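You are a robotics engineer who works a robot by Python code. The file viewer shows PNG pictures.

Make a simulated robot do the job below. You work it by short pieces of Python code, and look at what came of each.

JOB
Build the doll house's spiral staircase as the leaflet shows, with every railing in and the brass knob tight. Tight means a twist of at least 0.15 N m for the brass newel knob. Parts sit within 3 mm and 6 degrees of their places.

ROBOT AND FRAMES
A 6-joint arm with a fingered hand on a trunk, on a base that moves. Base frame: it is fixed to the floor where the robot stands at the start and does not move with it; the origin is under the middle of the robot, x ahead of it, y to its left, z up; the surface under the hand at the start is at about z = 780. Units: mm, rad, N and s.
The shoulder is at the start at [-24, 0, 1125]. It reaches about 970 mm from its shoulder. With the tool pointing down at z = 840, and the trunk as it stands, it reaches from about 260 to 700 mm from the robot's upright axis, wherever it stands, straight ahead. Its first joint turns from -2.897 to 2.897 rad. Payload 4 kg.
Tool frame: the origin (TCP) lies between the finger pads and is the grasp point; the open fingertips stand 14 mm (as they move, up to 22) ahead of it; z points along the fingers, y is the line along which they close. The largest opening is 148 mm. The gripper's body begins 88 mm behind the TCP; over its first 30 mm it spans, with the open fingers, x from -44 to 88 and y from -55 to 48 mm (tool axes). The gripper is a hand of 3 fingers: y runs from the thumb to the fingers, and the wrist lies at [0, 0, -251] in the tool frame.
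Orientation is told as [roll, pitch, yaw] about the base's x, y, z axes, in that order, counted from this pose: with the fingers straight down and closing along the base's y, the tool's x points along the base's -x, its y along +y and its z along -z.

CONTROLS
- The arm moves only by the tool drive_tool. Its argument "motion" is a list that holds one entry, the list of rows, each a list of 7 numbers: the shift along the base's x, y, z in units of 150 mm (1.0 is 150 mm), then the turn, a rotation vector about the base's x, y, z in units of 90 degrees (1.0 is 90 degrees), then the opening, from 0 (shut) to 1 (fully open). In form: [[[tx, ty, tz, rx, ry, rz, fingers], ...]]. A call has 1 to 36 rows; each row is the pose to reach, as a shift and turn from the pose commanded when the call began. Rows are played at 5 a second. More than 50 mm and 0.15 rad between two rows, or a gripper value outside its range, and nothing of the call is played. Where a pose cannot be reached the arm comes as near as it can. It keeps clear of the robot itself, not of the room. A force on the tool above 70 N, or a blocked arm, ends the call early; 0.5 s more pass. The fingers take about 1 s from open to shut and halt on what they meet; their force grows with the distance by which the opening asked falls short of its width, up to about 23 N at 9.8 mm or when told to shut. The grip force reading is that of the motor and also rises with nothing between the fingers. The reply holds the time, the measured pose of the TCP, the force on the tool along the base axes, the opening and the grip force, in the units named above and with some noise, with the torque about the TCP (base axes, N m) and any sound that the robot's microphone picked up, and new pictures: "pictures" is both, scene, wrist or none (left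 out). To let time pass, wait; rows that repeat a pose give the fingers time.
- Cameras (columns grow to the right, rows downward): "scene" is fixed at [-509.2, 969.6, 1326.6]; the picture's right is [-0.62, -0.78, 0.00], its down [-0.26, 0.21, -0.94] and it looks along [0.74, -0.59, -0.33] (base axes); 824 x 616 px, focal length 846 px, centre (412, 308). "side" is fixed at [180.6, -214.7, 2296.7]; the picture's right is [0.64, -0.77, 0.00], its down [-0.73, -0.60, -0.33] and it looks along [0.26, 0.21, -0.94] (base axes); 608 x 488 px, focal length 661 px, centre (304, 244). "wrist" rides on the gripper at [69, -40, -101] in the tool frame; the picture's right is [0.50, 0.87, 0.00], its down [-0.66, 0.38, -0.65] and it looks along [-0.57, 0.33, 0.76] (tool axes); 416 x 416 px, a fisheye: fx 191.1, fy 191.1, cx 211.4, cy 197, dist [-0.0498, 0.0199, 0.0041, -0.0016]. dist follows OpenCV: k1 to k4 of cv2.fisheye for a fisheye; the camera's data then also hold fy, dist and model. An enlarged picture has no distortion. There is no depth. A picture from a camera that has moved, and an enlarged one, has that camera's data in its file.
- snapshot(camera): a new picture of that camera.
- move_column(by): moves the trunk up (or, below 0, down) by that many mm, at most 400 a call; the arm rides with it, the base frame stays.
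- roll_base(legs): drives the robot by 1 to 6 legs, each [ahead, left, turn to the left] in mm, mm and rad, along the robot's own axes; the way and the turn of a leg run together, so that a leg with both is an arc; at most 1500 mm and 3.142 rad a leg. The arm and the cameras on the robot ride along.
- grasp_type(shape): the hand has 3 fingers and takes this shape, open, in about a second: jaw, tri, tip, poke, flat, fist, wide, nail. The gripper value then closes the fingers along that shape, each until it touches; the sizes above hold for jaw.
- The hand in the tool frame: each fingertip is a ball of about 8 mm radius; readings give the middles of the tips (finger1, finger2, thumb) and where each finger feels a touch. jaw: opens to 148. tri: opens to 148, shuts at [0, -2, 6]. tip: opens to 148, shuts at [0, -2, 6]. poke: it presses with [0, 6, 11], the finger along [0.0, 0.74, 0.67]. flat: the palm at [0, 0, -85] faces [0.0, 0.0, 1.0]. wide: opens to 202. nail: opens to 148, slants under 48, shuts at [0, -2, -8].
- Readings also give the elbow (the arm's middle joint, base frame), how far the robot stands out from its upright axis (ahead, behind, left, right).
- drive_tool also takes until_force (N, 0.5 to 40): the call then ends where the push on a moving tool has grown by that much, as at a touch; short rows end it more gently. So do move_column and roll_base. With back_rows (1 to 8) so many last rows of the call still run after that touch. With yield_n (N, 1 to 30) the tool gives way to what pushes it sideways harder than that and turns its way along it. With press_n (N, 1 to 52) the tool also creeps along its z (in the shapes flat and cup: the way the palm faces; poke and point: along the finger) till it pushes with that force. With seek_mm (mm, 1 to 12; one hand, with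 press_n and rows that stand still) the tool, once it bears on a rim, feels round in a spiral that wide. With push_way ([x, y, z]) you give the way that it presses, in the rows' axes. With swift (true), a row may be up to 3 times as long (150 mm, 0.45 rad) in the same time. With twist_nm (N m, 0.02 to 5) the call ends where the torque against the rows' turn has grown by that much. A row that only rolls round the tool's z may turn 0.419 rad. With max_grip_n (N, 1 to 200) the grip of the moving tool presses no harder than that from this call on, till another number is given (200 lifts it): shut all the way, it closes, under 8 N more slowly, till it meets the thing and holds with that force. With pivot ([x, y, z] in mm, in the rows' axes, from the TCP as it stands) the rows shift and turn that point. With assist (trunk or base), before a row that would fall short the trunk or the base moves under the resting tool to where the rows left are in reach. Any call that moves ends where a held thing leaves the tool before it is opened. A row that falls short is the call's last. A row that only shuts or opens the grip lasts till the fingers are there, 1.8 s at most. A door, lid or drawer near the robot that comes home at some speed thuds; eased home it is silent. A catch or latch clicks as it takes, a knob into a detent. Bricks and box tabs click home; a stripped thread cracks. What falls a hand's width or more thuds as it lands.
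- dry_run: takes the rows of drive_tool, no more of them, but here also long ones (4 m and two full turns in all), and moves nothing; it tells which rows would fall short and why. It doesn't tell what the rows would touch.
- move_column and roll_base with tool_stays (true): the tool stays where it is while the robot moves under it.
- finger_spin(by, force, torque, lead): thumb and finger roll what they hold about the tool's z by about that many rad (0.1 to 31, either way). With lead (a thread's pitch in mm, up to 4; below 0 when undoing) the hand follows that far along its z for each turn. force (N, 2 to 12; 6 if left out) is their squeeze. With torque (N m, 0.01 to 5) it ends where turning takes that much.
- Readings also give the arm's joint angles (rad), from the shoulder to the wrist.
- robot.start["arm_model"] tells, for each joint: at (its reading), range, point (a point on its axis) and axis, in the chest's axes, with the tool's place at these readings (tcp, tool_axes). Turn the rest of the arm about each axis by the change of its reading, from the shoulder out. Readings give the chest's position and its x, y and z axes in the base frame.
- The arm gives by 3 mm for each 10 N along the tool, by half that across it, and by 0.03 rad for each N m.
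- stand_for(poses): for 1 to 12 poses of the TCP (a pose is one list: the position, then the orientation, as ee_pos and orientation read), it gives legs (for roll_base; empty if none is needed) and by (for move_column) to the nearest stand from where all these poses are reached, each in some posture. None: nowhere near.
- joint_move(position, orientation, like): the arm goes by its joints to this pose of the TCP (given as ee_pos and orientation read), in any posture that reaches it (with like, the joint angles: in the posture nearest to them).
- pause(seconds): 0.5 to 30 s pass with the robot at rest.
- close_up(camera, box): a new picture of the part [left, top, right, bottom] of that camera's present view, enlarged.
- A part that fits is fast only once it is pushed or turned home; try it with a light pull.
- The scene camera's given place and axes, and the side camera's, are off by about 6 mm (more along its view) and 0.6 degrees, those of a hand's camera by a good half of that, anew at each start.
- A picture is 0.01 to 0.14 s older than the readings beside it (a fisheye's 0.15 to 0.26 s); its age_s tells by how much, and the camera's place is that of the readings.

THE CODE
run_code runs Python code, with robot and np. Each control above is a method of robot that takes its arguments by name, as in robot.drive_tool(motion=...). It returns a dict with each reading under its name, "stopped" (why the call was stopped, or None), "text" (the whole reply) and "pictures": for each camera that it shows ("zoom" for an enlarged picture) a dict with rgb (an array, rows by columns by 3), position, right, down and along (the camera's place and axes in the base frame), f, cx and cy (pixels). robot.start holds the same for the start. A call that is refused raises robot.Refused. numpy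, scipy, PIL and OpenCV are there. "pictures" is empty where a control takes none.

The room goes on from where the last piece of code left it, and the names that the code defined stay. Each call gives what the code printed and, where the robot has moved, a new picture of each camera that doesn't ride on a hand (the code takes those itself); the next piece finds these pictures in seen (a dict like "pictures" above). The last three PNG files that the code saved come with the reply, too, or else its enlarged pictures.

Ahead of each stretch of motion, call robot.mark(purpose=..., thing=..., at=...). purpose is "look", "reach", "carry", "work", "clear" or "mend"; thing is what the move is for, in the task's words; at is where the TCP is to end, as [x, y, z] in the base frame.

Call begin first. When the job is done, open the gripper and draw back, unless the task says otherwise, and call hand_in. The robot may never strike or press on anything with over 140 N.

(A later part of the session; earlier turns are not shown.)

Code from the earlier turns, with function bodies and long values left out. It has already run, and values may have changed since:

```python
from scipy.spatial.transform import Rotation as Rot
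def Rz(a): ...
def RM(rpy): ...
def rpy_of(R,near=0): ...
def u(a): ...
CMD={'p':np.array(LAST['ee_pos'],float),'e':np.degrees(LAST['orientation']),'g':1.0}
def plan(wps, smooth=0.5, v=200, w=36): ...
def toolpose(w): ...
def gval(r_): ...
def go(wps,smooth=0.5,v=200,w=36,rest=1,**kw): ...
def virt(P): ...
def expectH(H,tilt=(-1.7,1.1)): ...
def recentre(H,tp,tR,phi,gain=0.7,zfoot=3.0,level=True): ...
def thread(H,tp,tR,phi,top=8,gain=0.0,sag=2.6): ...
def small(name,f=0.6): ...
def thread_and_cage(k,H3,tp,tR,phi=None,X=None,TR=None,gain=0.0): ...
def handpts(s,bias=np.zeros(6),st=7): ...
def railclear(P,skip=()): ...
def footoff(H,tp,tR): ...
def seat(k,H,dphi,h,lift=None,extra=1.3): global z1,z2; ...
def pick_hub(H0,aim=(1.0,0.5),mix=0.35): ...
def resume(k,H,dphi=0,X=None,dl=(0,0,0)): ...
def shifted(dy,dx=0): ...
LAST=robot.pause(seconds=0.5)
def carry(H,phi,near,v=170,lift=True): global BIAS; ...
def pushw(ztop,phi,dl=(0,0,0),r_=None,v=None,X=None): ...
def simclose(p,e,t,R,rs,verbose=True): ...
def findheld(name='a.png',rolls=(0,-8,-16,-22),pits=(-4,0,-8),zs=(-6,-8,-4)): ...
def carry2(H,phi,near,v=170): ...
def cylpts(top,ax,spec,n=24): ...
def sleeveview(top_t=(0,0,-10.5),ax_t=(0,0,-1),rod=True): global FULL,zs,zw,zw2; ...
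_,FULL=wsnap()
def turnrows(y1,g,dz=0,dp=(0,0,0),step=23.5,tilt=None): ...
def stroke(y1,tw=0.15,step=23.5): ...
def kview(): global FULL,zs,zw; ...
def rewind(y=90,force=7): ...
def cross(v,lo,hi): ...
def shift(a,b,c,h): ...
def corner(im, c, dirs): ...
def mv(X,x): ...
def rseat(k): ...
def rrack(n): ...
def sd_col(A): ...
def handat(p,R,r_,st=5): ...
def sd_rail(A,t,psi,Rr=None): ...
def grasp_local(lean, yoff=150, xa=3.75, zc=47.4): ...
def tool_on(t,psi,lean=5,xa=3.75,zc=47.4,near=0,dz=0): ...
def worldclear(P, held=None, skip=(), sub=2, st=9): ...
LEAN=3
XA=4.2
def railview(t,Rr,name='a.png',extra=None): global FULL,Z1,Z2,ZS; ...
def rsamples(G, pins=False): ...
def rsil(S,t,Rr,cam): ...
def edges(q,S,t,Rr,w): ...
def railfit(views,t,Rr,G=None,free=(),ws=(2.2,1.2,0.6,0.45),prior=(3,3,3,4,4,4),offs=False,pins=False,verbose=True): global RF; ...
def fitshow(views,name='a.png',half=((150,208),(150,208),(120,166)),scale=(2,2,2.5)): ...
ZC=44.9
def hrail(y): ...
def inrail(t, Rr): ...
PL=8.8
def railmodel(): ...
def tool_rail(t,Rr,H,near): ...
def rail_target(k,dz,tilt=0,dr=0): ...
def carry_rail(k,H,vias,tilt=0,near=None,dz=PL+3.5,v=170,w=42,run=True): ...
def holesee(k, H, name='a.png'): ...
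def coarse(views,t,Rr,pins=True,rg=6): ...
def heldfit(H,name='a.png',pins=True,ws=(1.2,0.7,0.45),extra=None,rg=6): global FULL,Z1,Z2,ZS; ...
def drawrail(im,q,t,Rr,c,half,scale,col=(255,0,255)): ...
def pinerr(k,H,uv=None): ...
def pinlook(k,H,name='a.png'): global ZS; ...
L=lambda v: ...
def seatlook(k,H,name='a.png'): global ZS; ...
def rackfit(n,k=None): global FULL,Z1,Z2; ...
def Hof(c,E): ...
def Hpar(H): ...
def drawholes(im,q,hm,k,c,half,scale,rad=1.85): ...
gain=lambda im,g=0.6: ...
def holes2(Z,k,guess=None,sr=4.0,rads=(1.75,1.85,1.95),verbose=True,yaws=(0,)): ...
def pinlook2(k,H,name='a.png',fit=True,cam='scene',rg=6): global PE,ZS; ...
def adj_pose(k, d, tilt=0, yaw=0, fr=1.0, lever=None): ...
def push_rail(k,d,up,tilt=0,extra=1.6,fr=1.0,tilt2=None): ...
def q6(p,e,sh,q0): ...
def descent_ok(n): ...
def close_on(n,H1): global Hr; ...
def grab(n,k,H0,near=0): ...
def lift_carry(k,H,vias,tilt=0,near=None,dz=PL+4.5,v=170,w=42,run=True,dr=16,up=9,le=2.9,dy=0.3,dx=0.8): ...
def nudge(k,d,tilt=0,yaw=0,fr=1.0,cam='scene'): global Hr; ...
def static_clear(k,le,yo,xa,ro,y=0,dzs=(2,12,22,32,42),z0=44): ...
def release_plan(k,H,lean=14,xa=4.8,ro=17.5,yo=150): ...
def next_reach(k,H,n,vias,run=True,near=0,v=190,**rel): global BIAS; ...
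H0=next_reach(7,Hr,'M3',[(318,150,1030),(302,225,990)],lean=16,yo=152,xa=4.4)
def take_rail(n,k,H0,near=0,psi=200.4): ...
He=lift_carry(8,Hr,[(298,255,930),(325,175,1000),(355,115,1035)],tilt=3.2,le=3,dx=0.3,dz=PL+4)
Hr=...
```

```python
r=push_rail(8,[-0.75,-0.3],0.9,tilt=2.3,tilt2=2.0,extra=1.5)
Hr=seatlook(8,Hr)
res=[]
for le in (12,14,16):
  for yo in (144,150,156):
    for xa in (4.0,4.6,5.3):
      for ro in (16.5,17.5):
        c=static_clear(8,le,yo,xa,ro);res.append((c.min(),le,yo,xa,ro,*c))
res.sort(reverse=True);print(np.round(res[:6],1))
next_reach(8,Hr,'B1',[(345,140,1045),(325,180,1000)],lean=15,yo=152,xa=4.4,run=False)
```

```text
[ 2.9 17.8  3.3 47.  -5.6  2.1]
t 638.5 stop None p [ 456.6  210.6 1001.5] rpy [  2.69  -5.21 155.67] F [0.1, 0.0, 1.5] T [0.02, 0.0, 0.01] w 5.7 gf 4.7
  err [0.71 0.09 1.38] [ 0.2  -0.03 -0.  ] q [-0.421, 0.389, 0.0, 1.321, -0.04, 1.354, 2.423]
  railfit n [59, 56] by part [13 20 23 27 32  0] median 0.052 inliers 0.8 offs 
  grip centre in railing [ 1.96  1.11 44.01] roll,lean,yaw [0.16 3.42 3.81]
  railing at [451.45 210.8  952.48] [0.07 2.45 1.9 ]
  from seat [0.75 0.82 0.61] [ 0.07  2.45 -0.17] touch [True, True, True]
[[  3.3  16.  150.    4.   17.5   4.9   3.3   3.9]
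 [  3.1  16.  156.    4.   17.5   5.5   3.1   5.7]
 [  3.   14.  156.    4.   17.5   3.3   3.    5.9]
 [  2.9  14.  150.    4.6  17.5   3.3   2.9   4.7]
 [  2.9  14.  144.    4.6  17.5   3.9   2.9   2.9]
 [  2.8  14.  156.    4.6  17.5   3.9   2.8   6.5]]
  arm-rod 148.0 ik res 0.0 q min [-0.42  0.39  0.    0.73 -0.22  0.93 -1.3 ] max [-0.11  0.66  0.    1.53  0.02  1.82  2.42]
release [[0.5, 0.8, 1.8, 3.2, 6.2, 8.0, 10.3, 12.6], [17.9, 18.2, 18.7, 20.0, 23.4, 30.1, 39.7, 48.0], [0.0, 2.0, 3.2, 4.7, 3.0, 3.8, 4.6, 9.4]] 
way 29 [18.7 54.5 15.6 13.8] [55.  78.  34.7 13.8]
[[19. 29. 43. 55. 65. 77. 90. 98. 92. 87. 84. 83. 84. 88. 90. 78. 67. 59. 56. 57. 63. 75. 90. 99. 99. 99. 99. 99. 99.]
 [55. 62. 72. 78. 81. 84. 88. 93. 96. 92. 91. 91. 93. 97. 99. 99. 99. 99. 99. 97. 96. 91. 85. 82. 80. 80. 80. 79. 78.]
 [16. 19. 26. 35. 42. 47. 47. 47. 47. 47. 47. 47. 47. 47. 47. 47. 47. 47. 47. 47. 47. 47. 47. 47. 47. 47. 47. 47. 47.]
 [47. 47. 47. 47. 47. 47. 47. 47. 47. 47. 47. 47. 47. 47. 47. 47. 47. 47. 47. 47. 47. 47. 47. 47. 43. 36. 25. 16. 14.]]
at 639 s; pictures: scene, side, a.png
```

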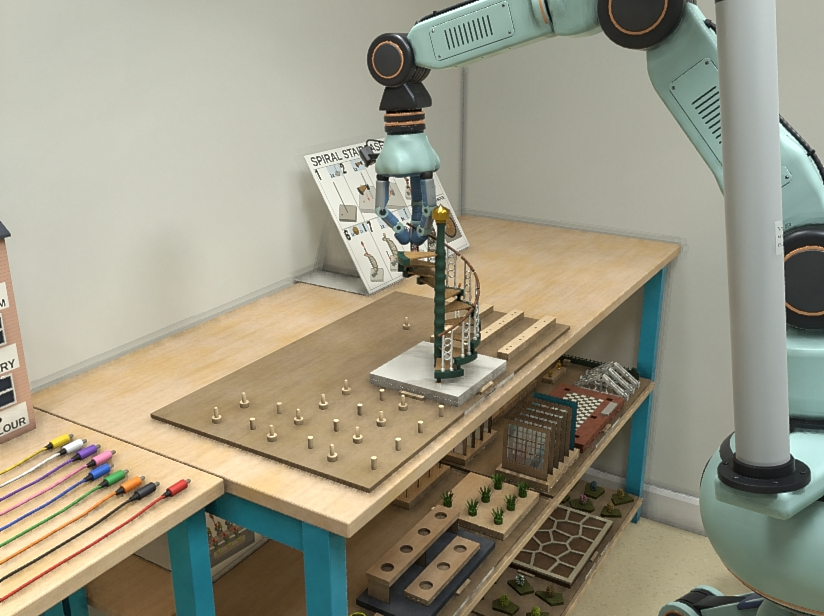

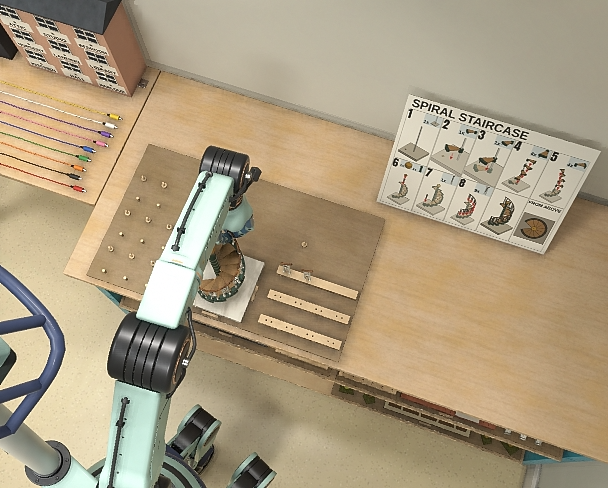

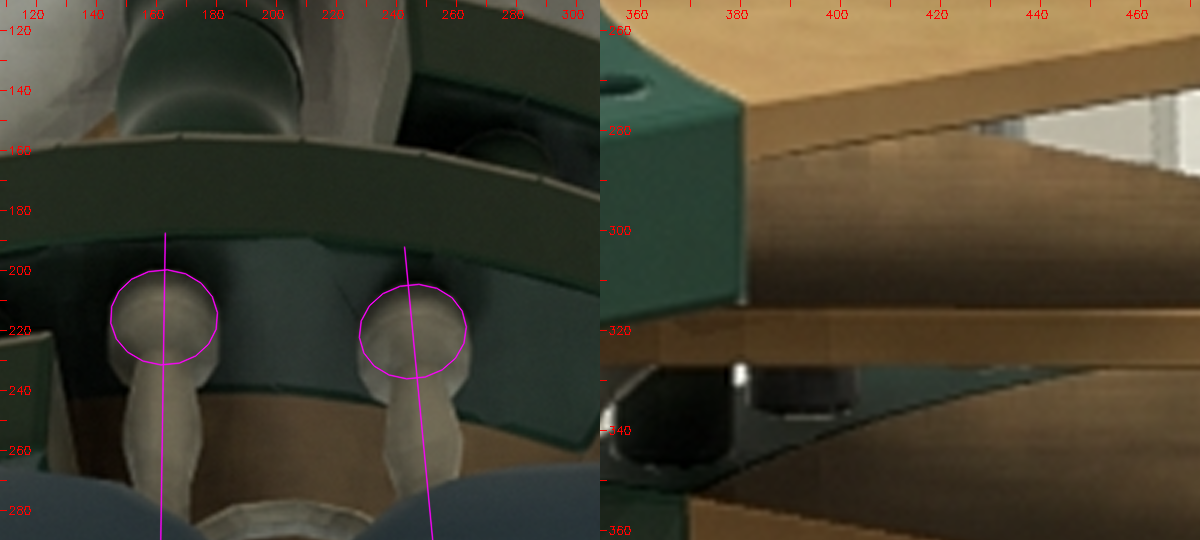

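```python
def release_plan(k,H,lean=14,xa=4.8,ro=17.5,yo=150,r0=13.0,l0=1.2,x0=0.4):
    ts,psi=rseat(k);Rt=RM(CMD['e']);Rr=Rt@H[1];t=CMD['p']+Rt@H[0];c=Rr.T@(CMD['p']+Rt@[0,0,4.7]-t)
    def wp(le,x,y,z,r_,v):
        p,R=grasp_local(le,yo,x,z);return (t+Rz(psi)@(p+[0,y,0]),rpy_of(Rz(psi)@R,CMD['e'][2]),gval(r_),v)
    g=CMD['p']+Rt@[0,0,4.7];dR=Rot.from_rotvec(np.radians(l0)*u(psi+90)).as_matrix()
    P0=np.array([np.r_[g-dR@Rt@[0,0,4.7]+x0*u(psi),rpy_of(dR@Rt,CMD['e'][2]),gval(r0)]]);cc=virt(P0)
    P=plan([wp(lean,xa,0.3,c[2]+2,ro,14),wp(lean,xa,0,c[2]+22,ro,55),wp(lean,xa+1,0,c[2]+42,ro,80)],0.2,w=20);CMD.update(cc)
    return np.r_[P0,P],t-ts
H0=next_reach(8,Hr,'B1',[(345,140,1045),(325,180,1000)],lean=15,yo=152,xa=4.6,r0=12.4,l0=2.5,x0=0.5)
```

```text
arm-rod 148.0 ik res 0.0 q min [-0.41  0.39  0.    0.73 -0.22  0.93 -1.3 ] max [-0.11  0.66  0.    1.53  0.02  1.82  2.42]
release [[2.3, 2.5, 3.2, 5.0, 7.7, 10.3, 12.6], [17.8, 18.1, 18.9, 22.1, 28.3, 38.5, 47.8], [-0.2, 1.5, 3.3, 3.1, 3.0, 4.5, 9.3]] 
way 29 [18.9 54.6 15.7 13.8] [55.1 78.  34.8 13.8]
t 640.4 stop None p [ 459.1  209.2 1041.9] rpy [  7.16 -12.95 153.09] F [-0.2, -0.2, 0.1] T [0.01, 0.03, -0.01] w 17.4 gf 0.0
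  err [ 0.58 -0.4  -0.2 ] [-0.01  0.26 -0.14] q [-0.398, 0.497, 0.0, 1.038, 0.017, 1.674, 2.426]
t 646.6 stop None p [520.3  58.1 894.2] rpy [ 1.49 -2.64 -9.4 ] F [0.3, -0.6, -0.3] T [-0.01, 0.03, 0.02] w 18.4 gf 0.1
  err [-0.6   0.35 -0.39] [-0.01 -0.04 -0.06] q [-0.105, 0.443, 0.0, 1.529, -0.005, 0.93, -1.302]
  railfit n [204, 214] by part [165  40  47  58 108   0] median 0.043 inliers 0.96 offs 
  grip centre in railing [ 3.81  0.35 84.93] roll,lean,yaw [-0.18  2.92  0.67]
  railing at [524.7   60.12 804.7 ] [-0.36  0.8   1.7 ] [   0.06    0.16 -160.  ]
at 647 s; pictures: scene, side, a.png
```

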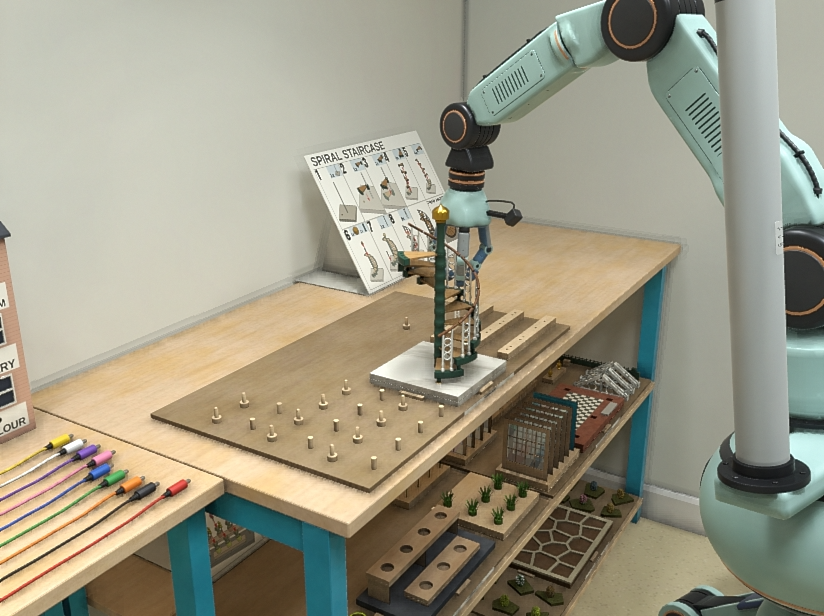

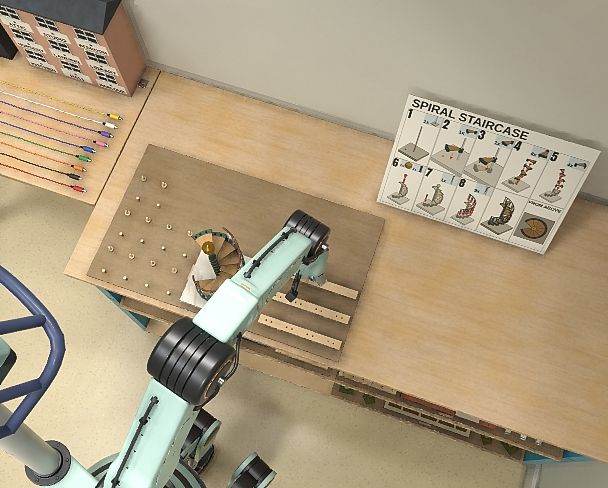

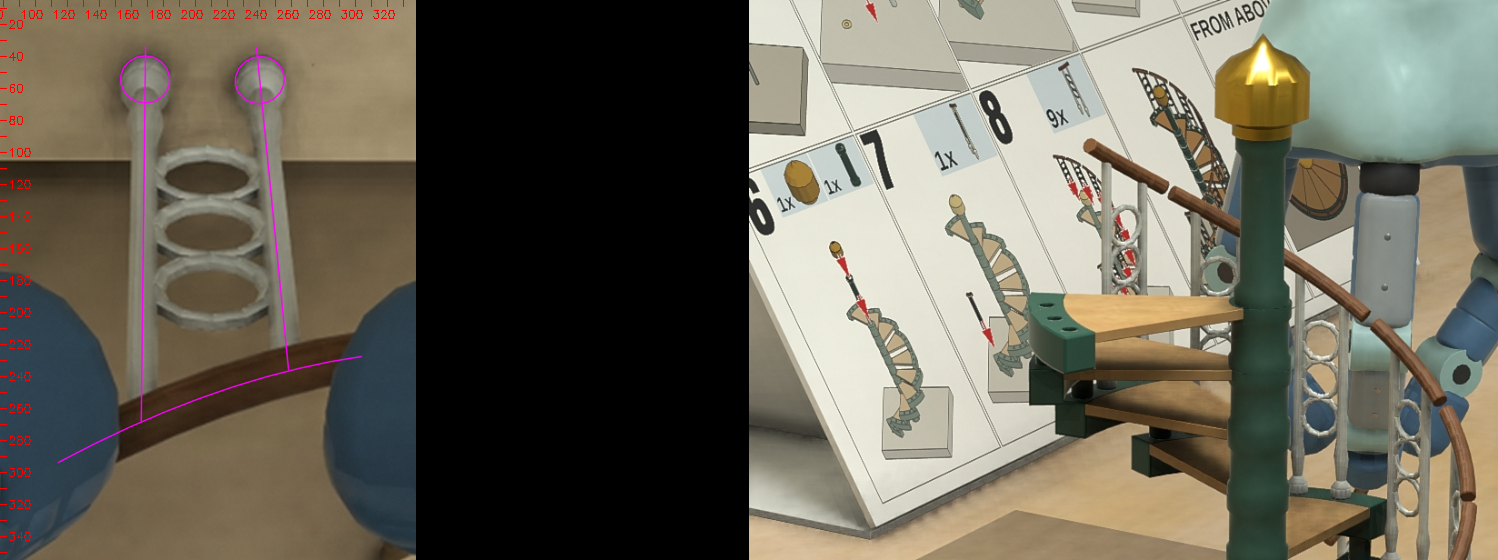

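```python
ok=grab('B1',9,H0)
lift_carry(9,Hr,[(318,195,945),(352,155,1020),(22,112,1052)],tilt=1.8,le=3.4,dx=0.3,run=False)
```

```text
descent clear [99.  75.7 47.  11.6]
d [  0.16  -0.07 -40.02]
t 649.2 stop None p [521.5  56.9 854.8] rpy [ 1.49 -2.64 -9.4 ] F [-0.1, -0.2, 0.1] T [-0.01, -0.03, 0.01] w 18.4 gf 0.2
  err [ 0.44 -0.77  0.23] [-0.01 -0.04 -0.06] q [-0.105, 0.497, 0.0, 1.56, -0.005, 0.845, -1.302]
  railfit n [140, 149] by part [127  20  23  27  92   0] median 0.033 inliers 0.9 offs 
  grip centre in railing [ 3.45  0.51 45.4 ] roll,lean,yaw [-0.17  3.    0.63]
  railing at [525.12  60.59 804.79] [0.06 1.27 1.79] [  -0.03   -0.01 -159.93]
ease [0. 0. 0.]
t 650.3 stop None p [521.5  56.9 854.9] rpy [ 1.49 -2.64 -9.4 ] F [-0.2, 0.0, -0.3] T [0.0, -0.01, 0.01] w 2.8 gf 3.9
  err [ 0.44 -0.77  0.33] [-0.01 -0.04 -0.06] q [-0.105, 0.497, 0.0, 1.56, -0.005, 0.846, -1.302]
  railfit n [51, 56] by part [12 20 22 27 26  0] median 0.037 inliers 0.98 offs 
  grip centre in railing [ 3.22  0.58 46.27] roll,lean,yaw [-0.43  2.75 -1.4 ]
  railing at [525.08  60.54 804.02] [   0.24    0.23 -157.92]
[[3.1, 3.6, 5.3], [-3.5, 2.4, 5.7], [-1.6, -3.6, 5.6]]
  arm-rod 132.0 ik res 0.0 q min [-0.51  0.39  0.    0.91 -0.14  0.85 -1.3 ] max [-0.11  0.57  0.    1.56 -0.01  1.58  2.07]
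28 least: col, treads, set, rack, held-stair, held-rails [12.2 33.1  5.8 14.2  2.6  8.1] before the last 5 [52.7 67.4 33.2 14.2 41.7 21. ]
every row is in reach
fingertips at the last pose, as now bent (base frame): [[453.0, 239.0, 1029.0], [438.0, 236.0, 1029.0], [445.0, 250.0, 1028.0]]
[[99. 99. 99. 99. 96. 79. 64. 54. 53. 58. 71. 88. 92. 91. 89. 88. 88. 85. 74. 62. 45. 29. 18. 13. 12.]
 [84. 84. 83. 84. 88. 94. 95. 92. 94. 95. 90. 87. 86. 88. 89. 82. 78. 77. 76. 67. 53. 43. 37. 34. 33.]
 [47. 47. 47. 47. 47. 47. 47. 47. 47. 47. 47. 47. 47. 47. 47. 47. 47. 47. 42. 33. 21. 13. 11.  7.  6.]
 [14. 14. 19. 28. 41. 47. 47. 47. 47. 47. 47. 47. 47. 47. 47. 47. 47. 47. 47. 47. 47. 47. 47. 47. 47.]
 [99. 99. 99. 99. 99. 99. 99. 99. 99. 99. 99. 95. 90. 86. 80. 72. 65. 55. 49. 42. 29. 13.  4.  3.  3.]
 [21. 24. 25. 24. 25. 28. 34. 37. 45. 56. 69. 95. 91. 87. 81. 71. 62. 54. 49. 41. 30. 17. 11.  8.  8.]]
at 650 s; pictures: scene, side, a.png
```

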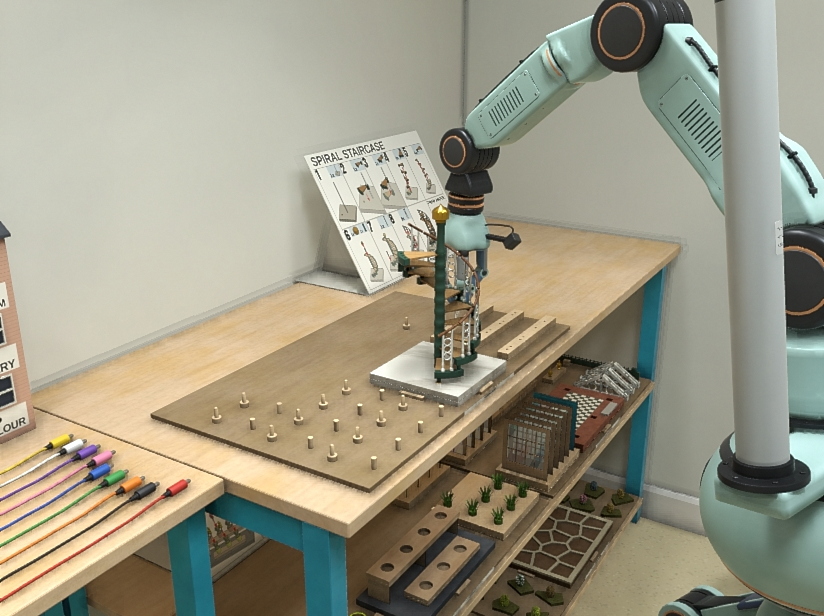

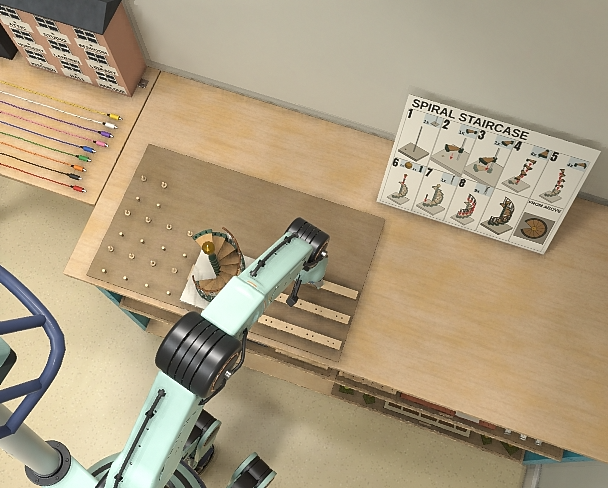

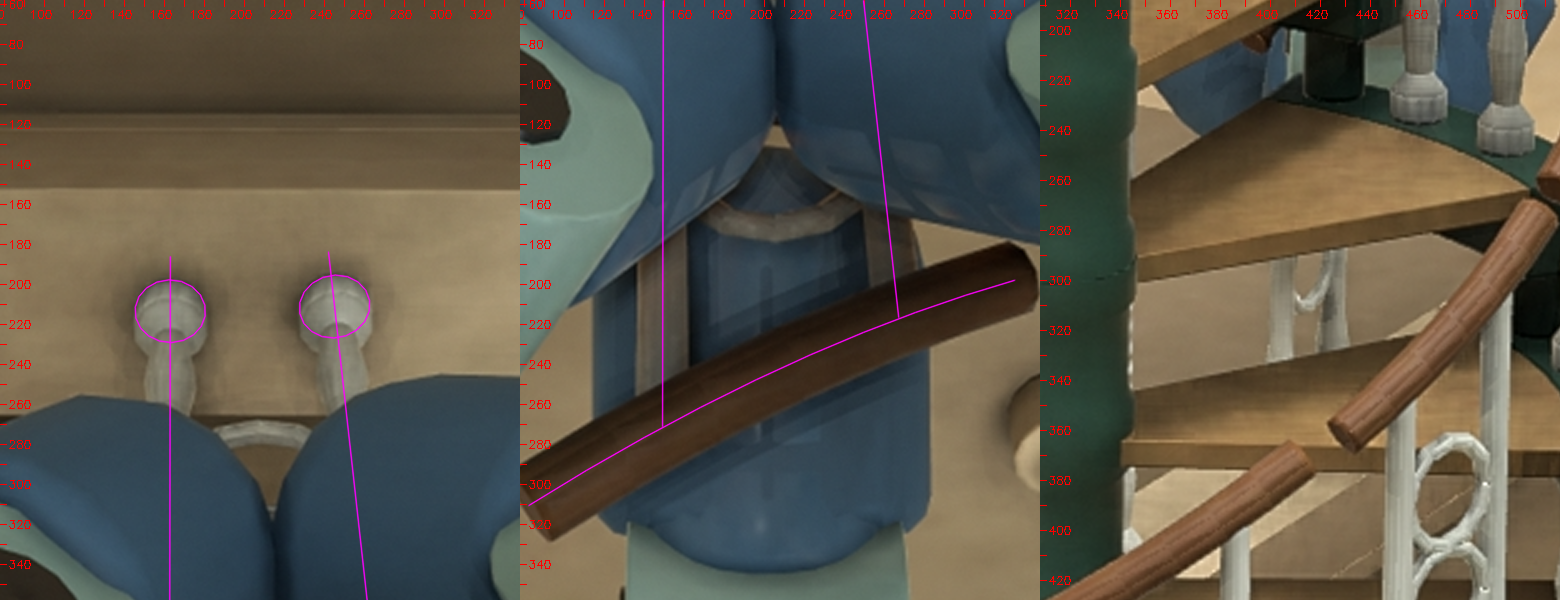

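```python
c_,E_=Hpar(Hr)
He=lift_carry(9,Hof(c_+[0,0.3,-0.3],[E_[0]-0.2,E_[1],2.5]),[(318,195,945),(352,155,1020),(22,112,1052)],tilt=1.2,le=3.5,dx=0.0,dy=0,dz=PL+3.5)
if He is not None: Hr=pinlook2(9,He,cam='scene');print(LAST['touch'])
```

```text
arm-rod 132.0 ik res 0.0 q min [-0.52  0.38  0.    0.93 -0.14  0.85 -1.3 ] max [-0.11  0.56  0.    1.56 -0.01  1.57  2.04]
28 least: col, treads, set, rack, held-stair, held-rails [10.6 31.6  4.7 14.3  2.8  7.6] before the last 5 [52.8 66.3 32.3 14.3 41.4 20.9]
every row is in reach
fingertips at the last pose, as now bent (base frame): [[452.0, 239.0, 1028.0], [437.0, 236.0, 1028.0], [444.0, 249.0, 1027.0]]
t 656.5 stop None p [ 445.3  240.8 1033.2] rpy [   2.18   -4.01 -176.41] F [-0.2, 0.2, -0.5] T [0.0, -0.03, 0.01] w 3.4 gf 3.2
  err [-0.19 -0.58  0.85] [-0.26  0.01  0.1 ] q [-0.511, 0.374, 0.0, 1.265, -0.098, 1.417, 2.033]
  railfit n [50, 48] by part [ 8 20 14 23 29  4] median 0.056 inliers 0.7 offs 
  grip centre in railing [ 3.44  1.   45.28] roll,lean,yaw [0.32 2.79 1.88]
  railing at [441.32 237.49 984.09] [-0.19  1.82 31.79]
  holes [(52.4, 1.75, 0), (54.7, 1.85, 0), (53.9, 1.95, 0)] seen points [45 45] off (out,along) [-0.1 -0.9]
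  TIP-HOLE (out,along,up) [-1.15  0.79  5.43] with depth bias [-2.12  0.71  3.79] railing roll,tilt,yaw [-0.19  1.82 -0.28] ray [-0.51 -0.04 -0.86]
[[2.5, 6.0, 5.8], [-4.0, 1.2, 6.9], [-4.6, -3.8, 6.3]]
at 657 s; pictures: scene, side, a.png
```

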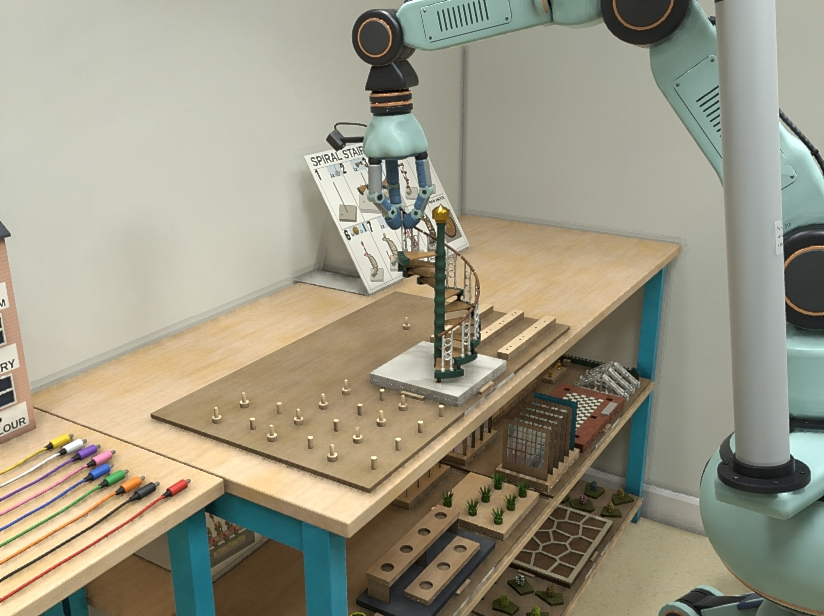

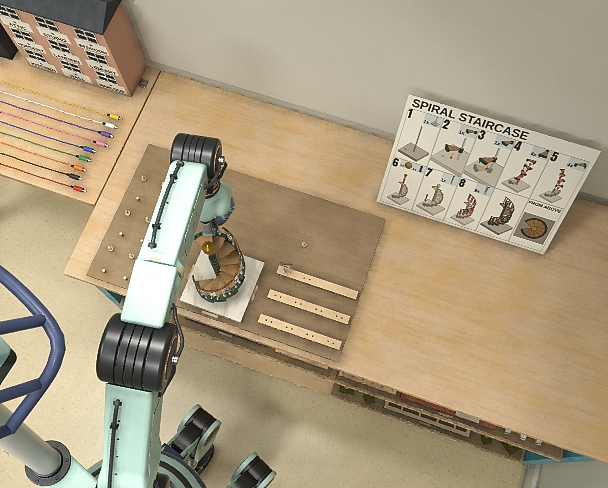

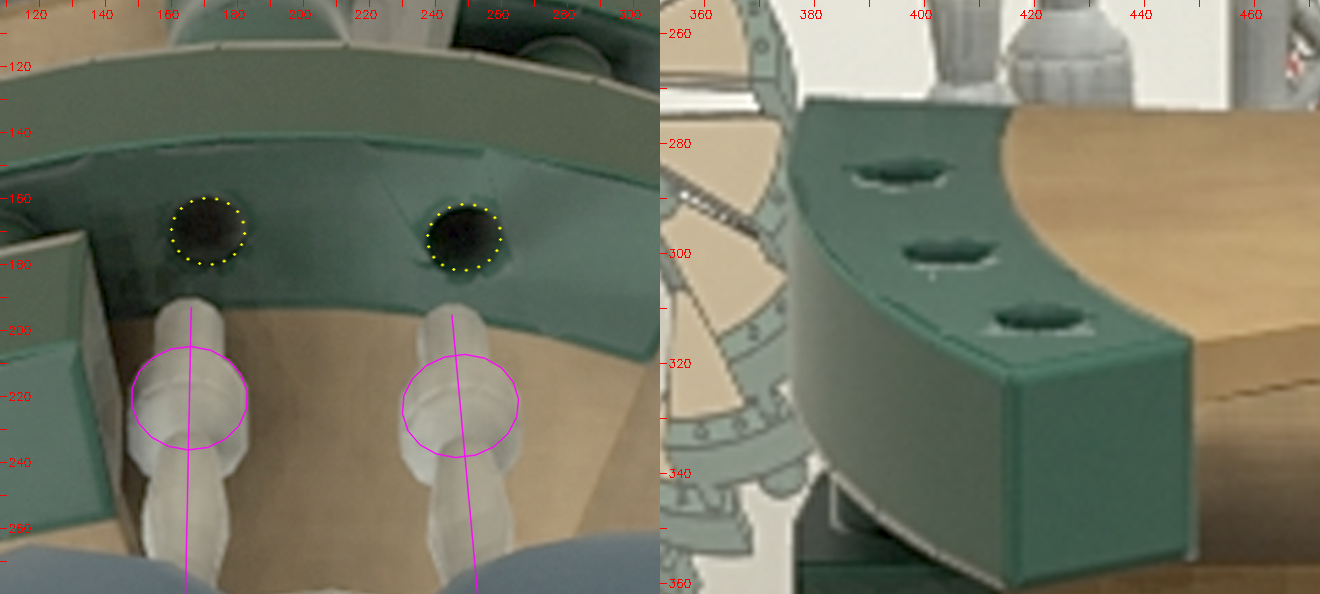

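```python
nudge(9,[1.6,-0.6,-1.6],tilt=0.8,fr=0.9,cam='scene')
```

```text
[10.1 30.4  3.9 47.   2.2  7. ] [ 0.95 -0.29 -1.52] [-0.59  0.73  0.28]
t 657.6 stop None p [ 445.2  239.7 1032.1] rpy [   2.12   -3.32 -176.36] F [-0.4, -0.1, -0.4] T [-0.02, 0.03, 0.02] w 3.4 gf 3.7
  err [-1.24 -1.39  1.27] [ 0.27 -0.03 -0.13] q [-0.511, 0.368, 0.0, 1.279, -0.103, 1.398, 2.033]
  railfit n [50, 54] by part [ 9 20 13 27 31  4] median 0.058 inliers 0.66 offs 
  grip centre in railing [ 3.39  1.   45.24] roll,lean,yaw [0.3  2.84 1.86]
  railing at [443.97 236.59 982.54] [-0.51  1.08 31.85]
  holes [(41.3, 1.75, 0), (41.3, 1.85, 0), (40.3, 1.95, 0)] seen points [34 33] off (out,along) [-0.1 -1.2]
  TIP-HOLE (out,along,up) [ 0.73 -1.13  3.88] with depth bias [-0.21 -1.22  2.23] railing roll,tilt,yaw [-0.51  1.08 -0.22] ray [-0.5  -0.05 -0.87]
at 658 s; pictures: scene, side, a.png
```

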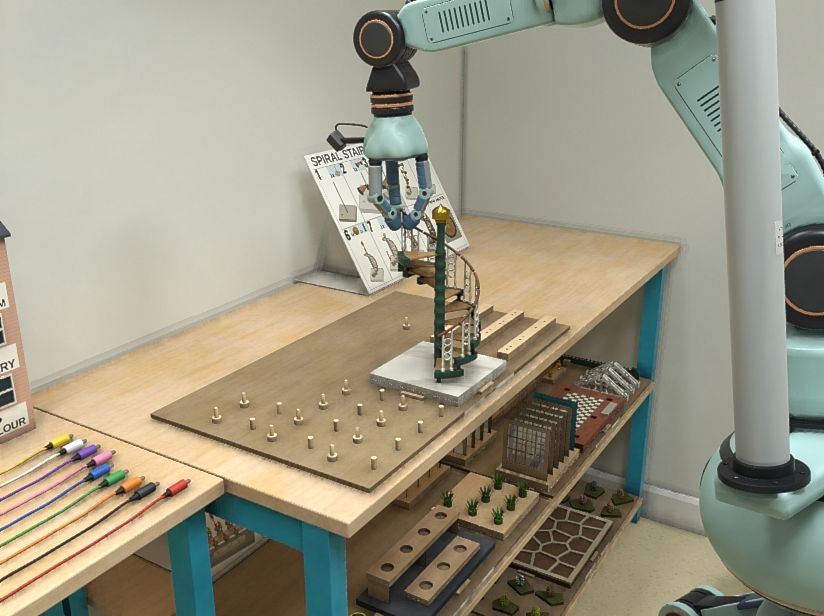

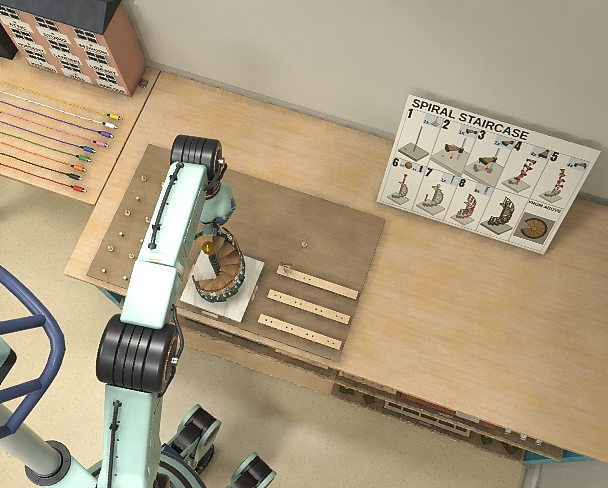

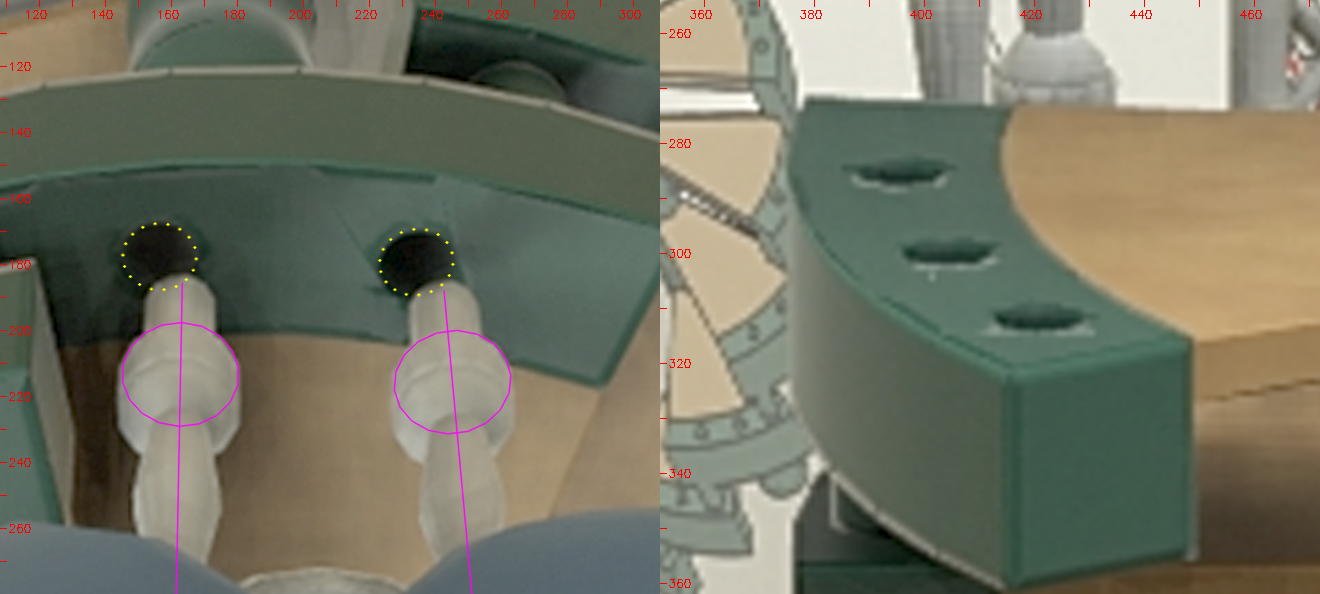

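```python
r=push_rail(9,[0.2,0.7],2.0,tilt=0.9,tilt2=0.6,extra=1.6,fr=0.6)
if r['stopped']: robot.pause(seconds=0.5)
Hr=seatlook(9,Hr)
next_reach(9,Hr,'B0',[(12,130,1062),(345,160,1020),(322,160,960)],lean=11,yo=151,xa=4.8,run=False)
```

```text
[ 4.5 18.4  3.1 47.  -5.6  1.2]
t 659.9 stop None p [ 446.1  239.  1020. ] rpy [   1.78   -2.92 -176.36] F [0.0, -0.3, 1.6] T [-0.01, 0.01, 0.01] w 4.2 gf 3.5
  err [-0.05 -2.37  1.54] [ 0.33  0.26 -0.28] q [-0.51, 0.368, 0.0, 1.316, -0.099, 1.356, 2.035]
  railfit n [53, 47] by part [ 6 20 24 26 24  0] median 0.044 inliers 0.87 offs 
  grip centre in railing [ 3.23  1.44 43.99] roll,lean,yaw [-0.17  2.41  1.5 ]
  railing at [442.08 238.03 970.42] [ 0.19  1.09 32.19]
  from seat [-0.04 -0.03  0.55] [0.19 1.09 0.12] touch [True, True, True]
  arm-rod 111.0 ik res 0.0 q min [-0.52  0.38  0.    0.68 -0.21  0.91 -1.19] max [-0.2   0.66  0.    1.57 -0.04  1.79  2.04]
release [[2.9, 3.5, 4.7, 6.5, 8.8, 12.9, 16.4], [18.3, 18.8, 19.8, 24.2, 32.8, 44.7, 55.3], [-0.1, 2.2, 3.8, 3.3, 3.1, 5.1, 10.1]] 
way 25 [23.1 28.8 15.4 13.8] [37.4 28.8 32.5 13.8]
[[23. 34. 48. 60. 73. 86. 96. 86. 79. 76. 77. 79. 83. 68. 51. 40. 37. 41. 52. 66. 80. 83. 82. 82. 82.]
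 [61. 68. 74. 80. 84. 88. 89. 85. 83. 84. 89. 88. 87. 86. 87. 82. 75. 70. 65. 57. 47. 39. 32. 29. 29.]
 [15. 18. 26. 36. 46. 47. 47. 47. 47. 47. 47. 47. 47. 47. 47. 47. 47. 47. 44. 39. 36. 34. 33. 33. 33.]
 [47. 47. 47. 47. 47. 47. 47. 47. 47. 47. 47. 47. 47. 47. 47. 47. 47. 47. 47. 47. 47. 38. 25. 16. 14.]]
at 660 s; pictures: scene, side, a.png
```

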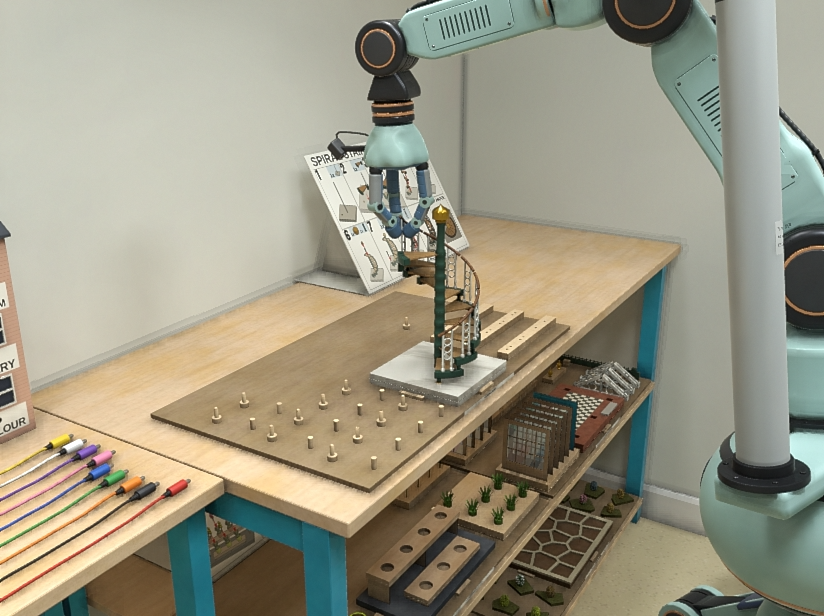

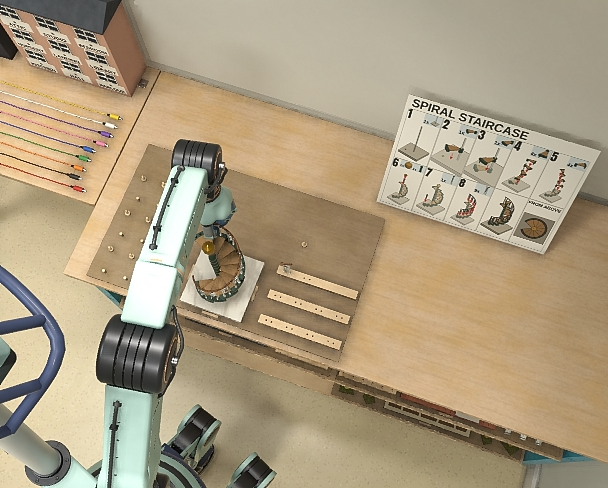

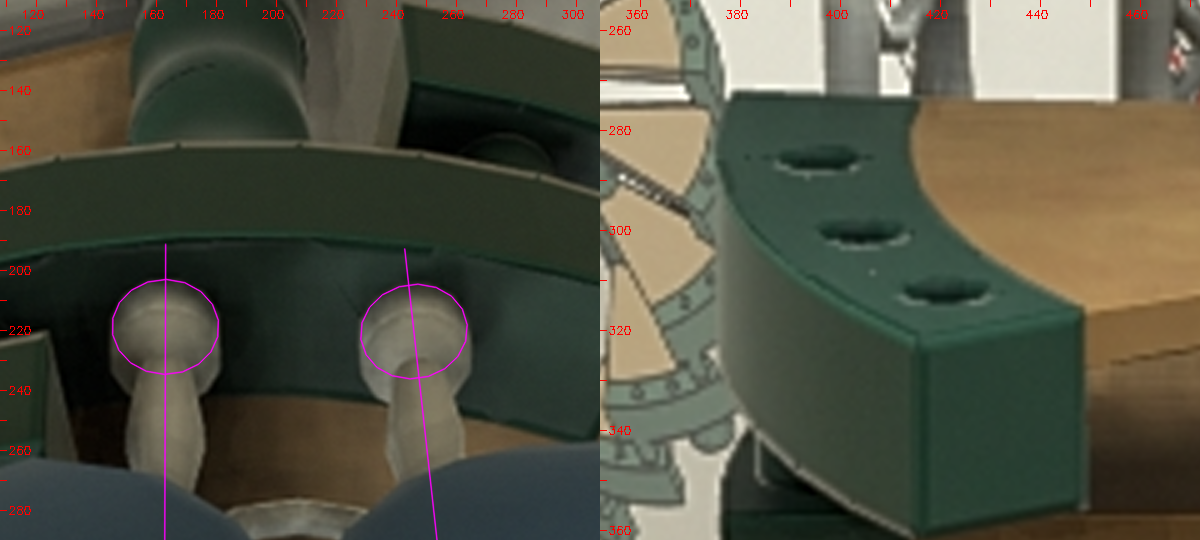

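```python
H0=next_reach(9,Hr,'B0',[(12,130,1062),(345,160,1020),(322,162,960)],lean=11,yo=151,xa=4.8)
```

```text
arm-rod 111.0 ik res 0.0 q min [-0.52  0.38  0.    0.68 -0.21  0.91 -1.19] max [-0.2   0.66  0.    1.57 -0.04  1.79  2.04]
release [[2.9, 3.5, 4.7, 6.5, 8.8, 12.9, 16.4], [18.3, 18.8, 19.8, 24.2, 32.8, 44.7, 55.3], [-0.1, 2.2, 3.8, 3.3, 3.1, 5.1, 10.1]] 
way 25 [23.1 28.8 15.4 13.8] [38.3 28.8 32.5 13.8]
t 662.0 stop None p [ 449.2  241.6 1060.7] rpy [   5.73   -9.4  -177.33] F [0.0, 0.6, -0.3] T [-0.05, 0.0, -0.02] w 17.4 gf 0.2
  err [ 0.49 -0.11  0.26] [0.35 0.21 0.05] q [-0.517, 0.473, 0.0, 1.031, -0.106, 1.667, 2.035]
t 667.5 stop None p [502.3 103.5 895.7] rpy [ 1.72 -2.64 -9.28] F [0.5, -0.6, -1.0] T [-0.02, -0.02, 0.0] w 19.8 gf 0.0
  err [-1.23 -1.28  1.11] [ 0.22 -0.04  0.05] q [-0.197, 0.417, 0.0, 1.581, -0.031, 0.906, -1.197]
  railfit n [205, 215] by part [164  40  45  63 108   0] median 0.031 inliers 0.96 offs 
  grip centre in railing [ 4.76  0.9  85.85] roll,lean,yaw [-0.19  3.    0.81]
  railing at [506.74 106.67 804.21] [-0.95  0.32  1.21] [   0.05    0.17 -160.13]
at 668 s; pictures: scene, side, a.png
```

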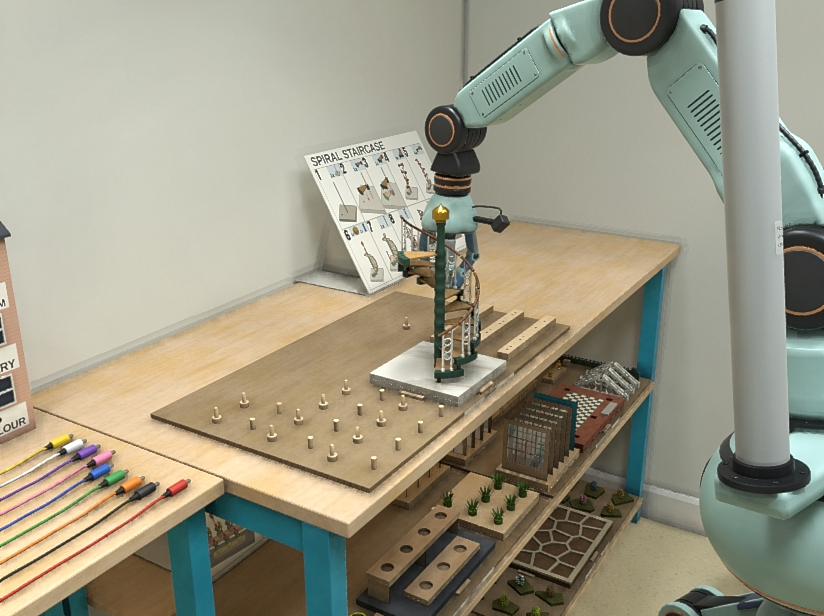

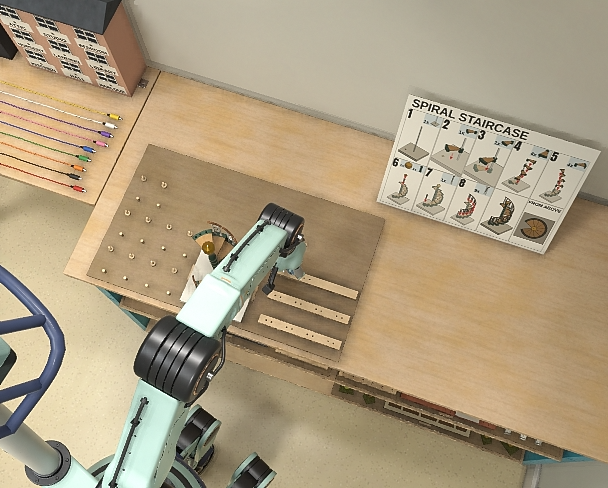

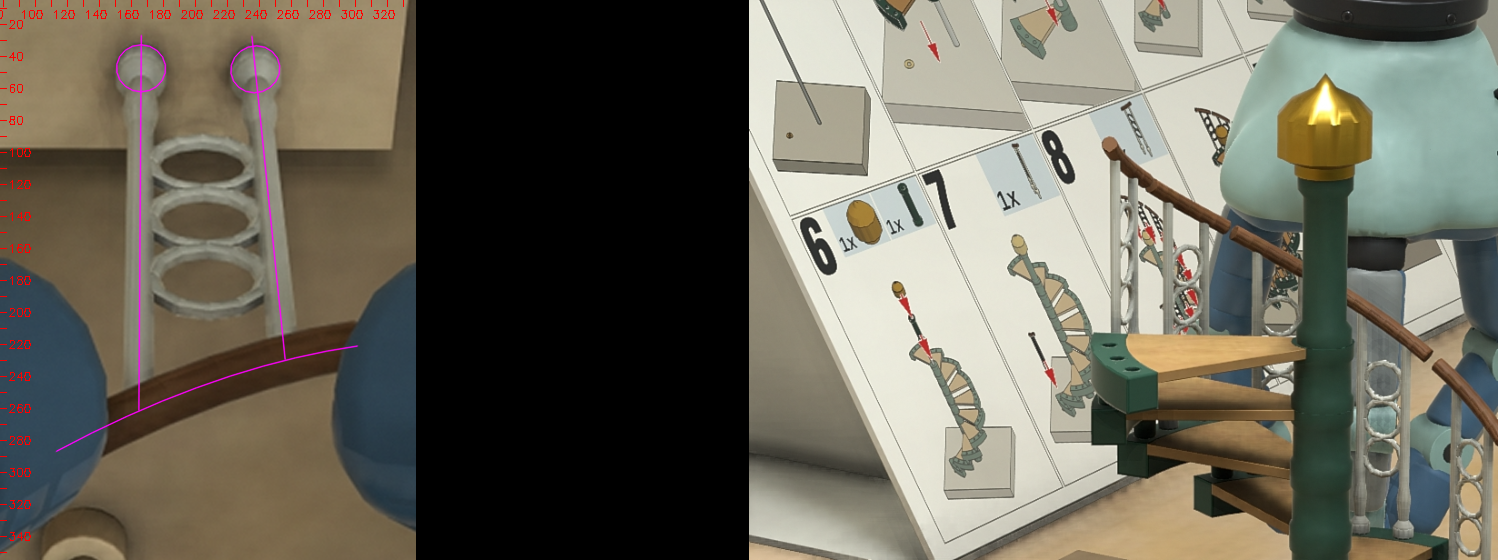

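```python
ok=grab('B0',10,H0)
lift_carry(10,Hr,[(328,178,950),(5,160,1030),(45,118,1070)],tilt=0.5,le=3.2,dx=0.5,run=False)
```

```text
descent clear [82.1 28.6 31.1 47. ]
d [  0.74   0.6  -40.94]
t 670.1 stop None p [502.8 105.7 854.3] rpy [ 1.72 -2.64 -9.28] F [-0.2, 1.0, -0.3] T [0.01, -0.04, 0.02] w 19.8 gf 0.1
  err [-1.47  0.32  0.65] [ 0.22 -0.04  0.05] q [-0.195, 0.475, 0.0, 1.609, -0.033, 0.82, -1.194]
  railfit n [145, 151] by part [134  20  24  28  90   0] median 0.034 inliers 0.94 offs 
  grip centre in railing [ 3.85  0.41 45.15] roll,lean,yaw [-0.23  3.07  0.6 ]
  railing at [507.78 107.12 804.78] [0.09 0.77 1.78] [   0.06    0.08 -159.86]
ease [0. 0. 0.]
t 671.5 stop None p [502.8 105.6 854.3] rpy [ 1.72 -2.64 -9.28] F [-0.2, -0.3, 0.2] T [0.02, 0.0, -0.02] w 1.5 gf 5.3
  err [-1.47  0.22  0.65] [ 0.22 -0.04  0.05] q [-0.195, 0.475, 0.0, 1.609, -0.033, 0.82, -1.194]
  railfit n [49, 45] by part [ 9 20 24 22 19  0] median 0.036 inliers 0.97 offs 
  grip centre in railing [ 3.48  1.46 44.68] roll,lean,yaw [-1.2   2.19 -0.83]
  railing at [507.91 107.56 805.29] [   1.06    0.94 -158.47]
[None, [-4.1, 2.7, 6.3], [-1.4, -2.7, 5.9]]
  arm-rod 91.0 ik res 0.0 q min [-0.61  0.32  0.    0.88 -0.16  0.83 -1.19] max [-0.2   0.59  0.    1.6  -0.04  1.56  1.64]
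25 least: col, treads, set, rack, held-stair, held-rails [16.6 37.4  5.  47.   4.5  7.9] before the last 5 [45.1 37.4 34.5 47.  44.9 42.6]
every row is in reach
fingertips at the last pose, as now bent (base frame): [[428.0, 264.0, 1046.0], [415.0, 254.0, 1046.0], [417.0, 268.0, 1045.0]]
[[91. 93. 86. 74. 63. 51. 45. 47. 61. 83. 93. 91. 87. 86. 90. 84. 70. 50. 33. 22. 17. 17.]
 [37. 39. 45. 57. 71. 79. 88. 87. 85. 87. 92. 89. 86. 84. 79. 78. 73. 63. 56. 52. 49. 47.]
 [40. 43. 47. 47. 47. 47. 47. 47. 47. 47. 47. 47. 47. 47. 47. 47. 34. 18. 11. 10.  6.  5.]
 [47. 47. 47. 47. 47. 47. 47. 47. 47. 47. 47. 47. 47. 47. 47. 47. 47. 47. 47. 47. 47. 47.]
 [81. 81. 86. 95. 99. 99. 99. 99. 95. 93. 93. 89. 77. 67. 63. 56. 45. 29. 15.  8.  6.  4.]
 [96. 89. 92. 96. 96. 96. 96. 96. 96. 95. 94. 88. 77. 67. 58. 52. 43. 30. 16. 10.  8.  8.]]
at 672 s; pictures: scene, side, a.png
```

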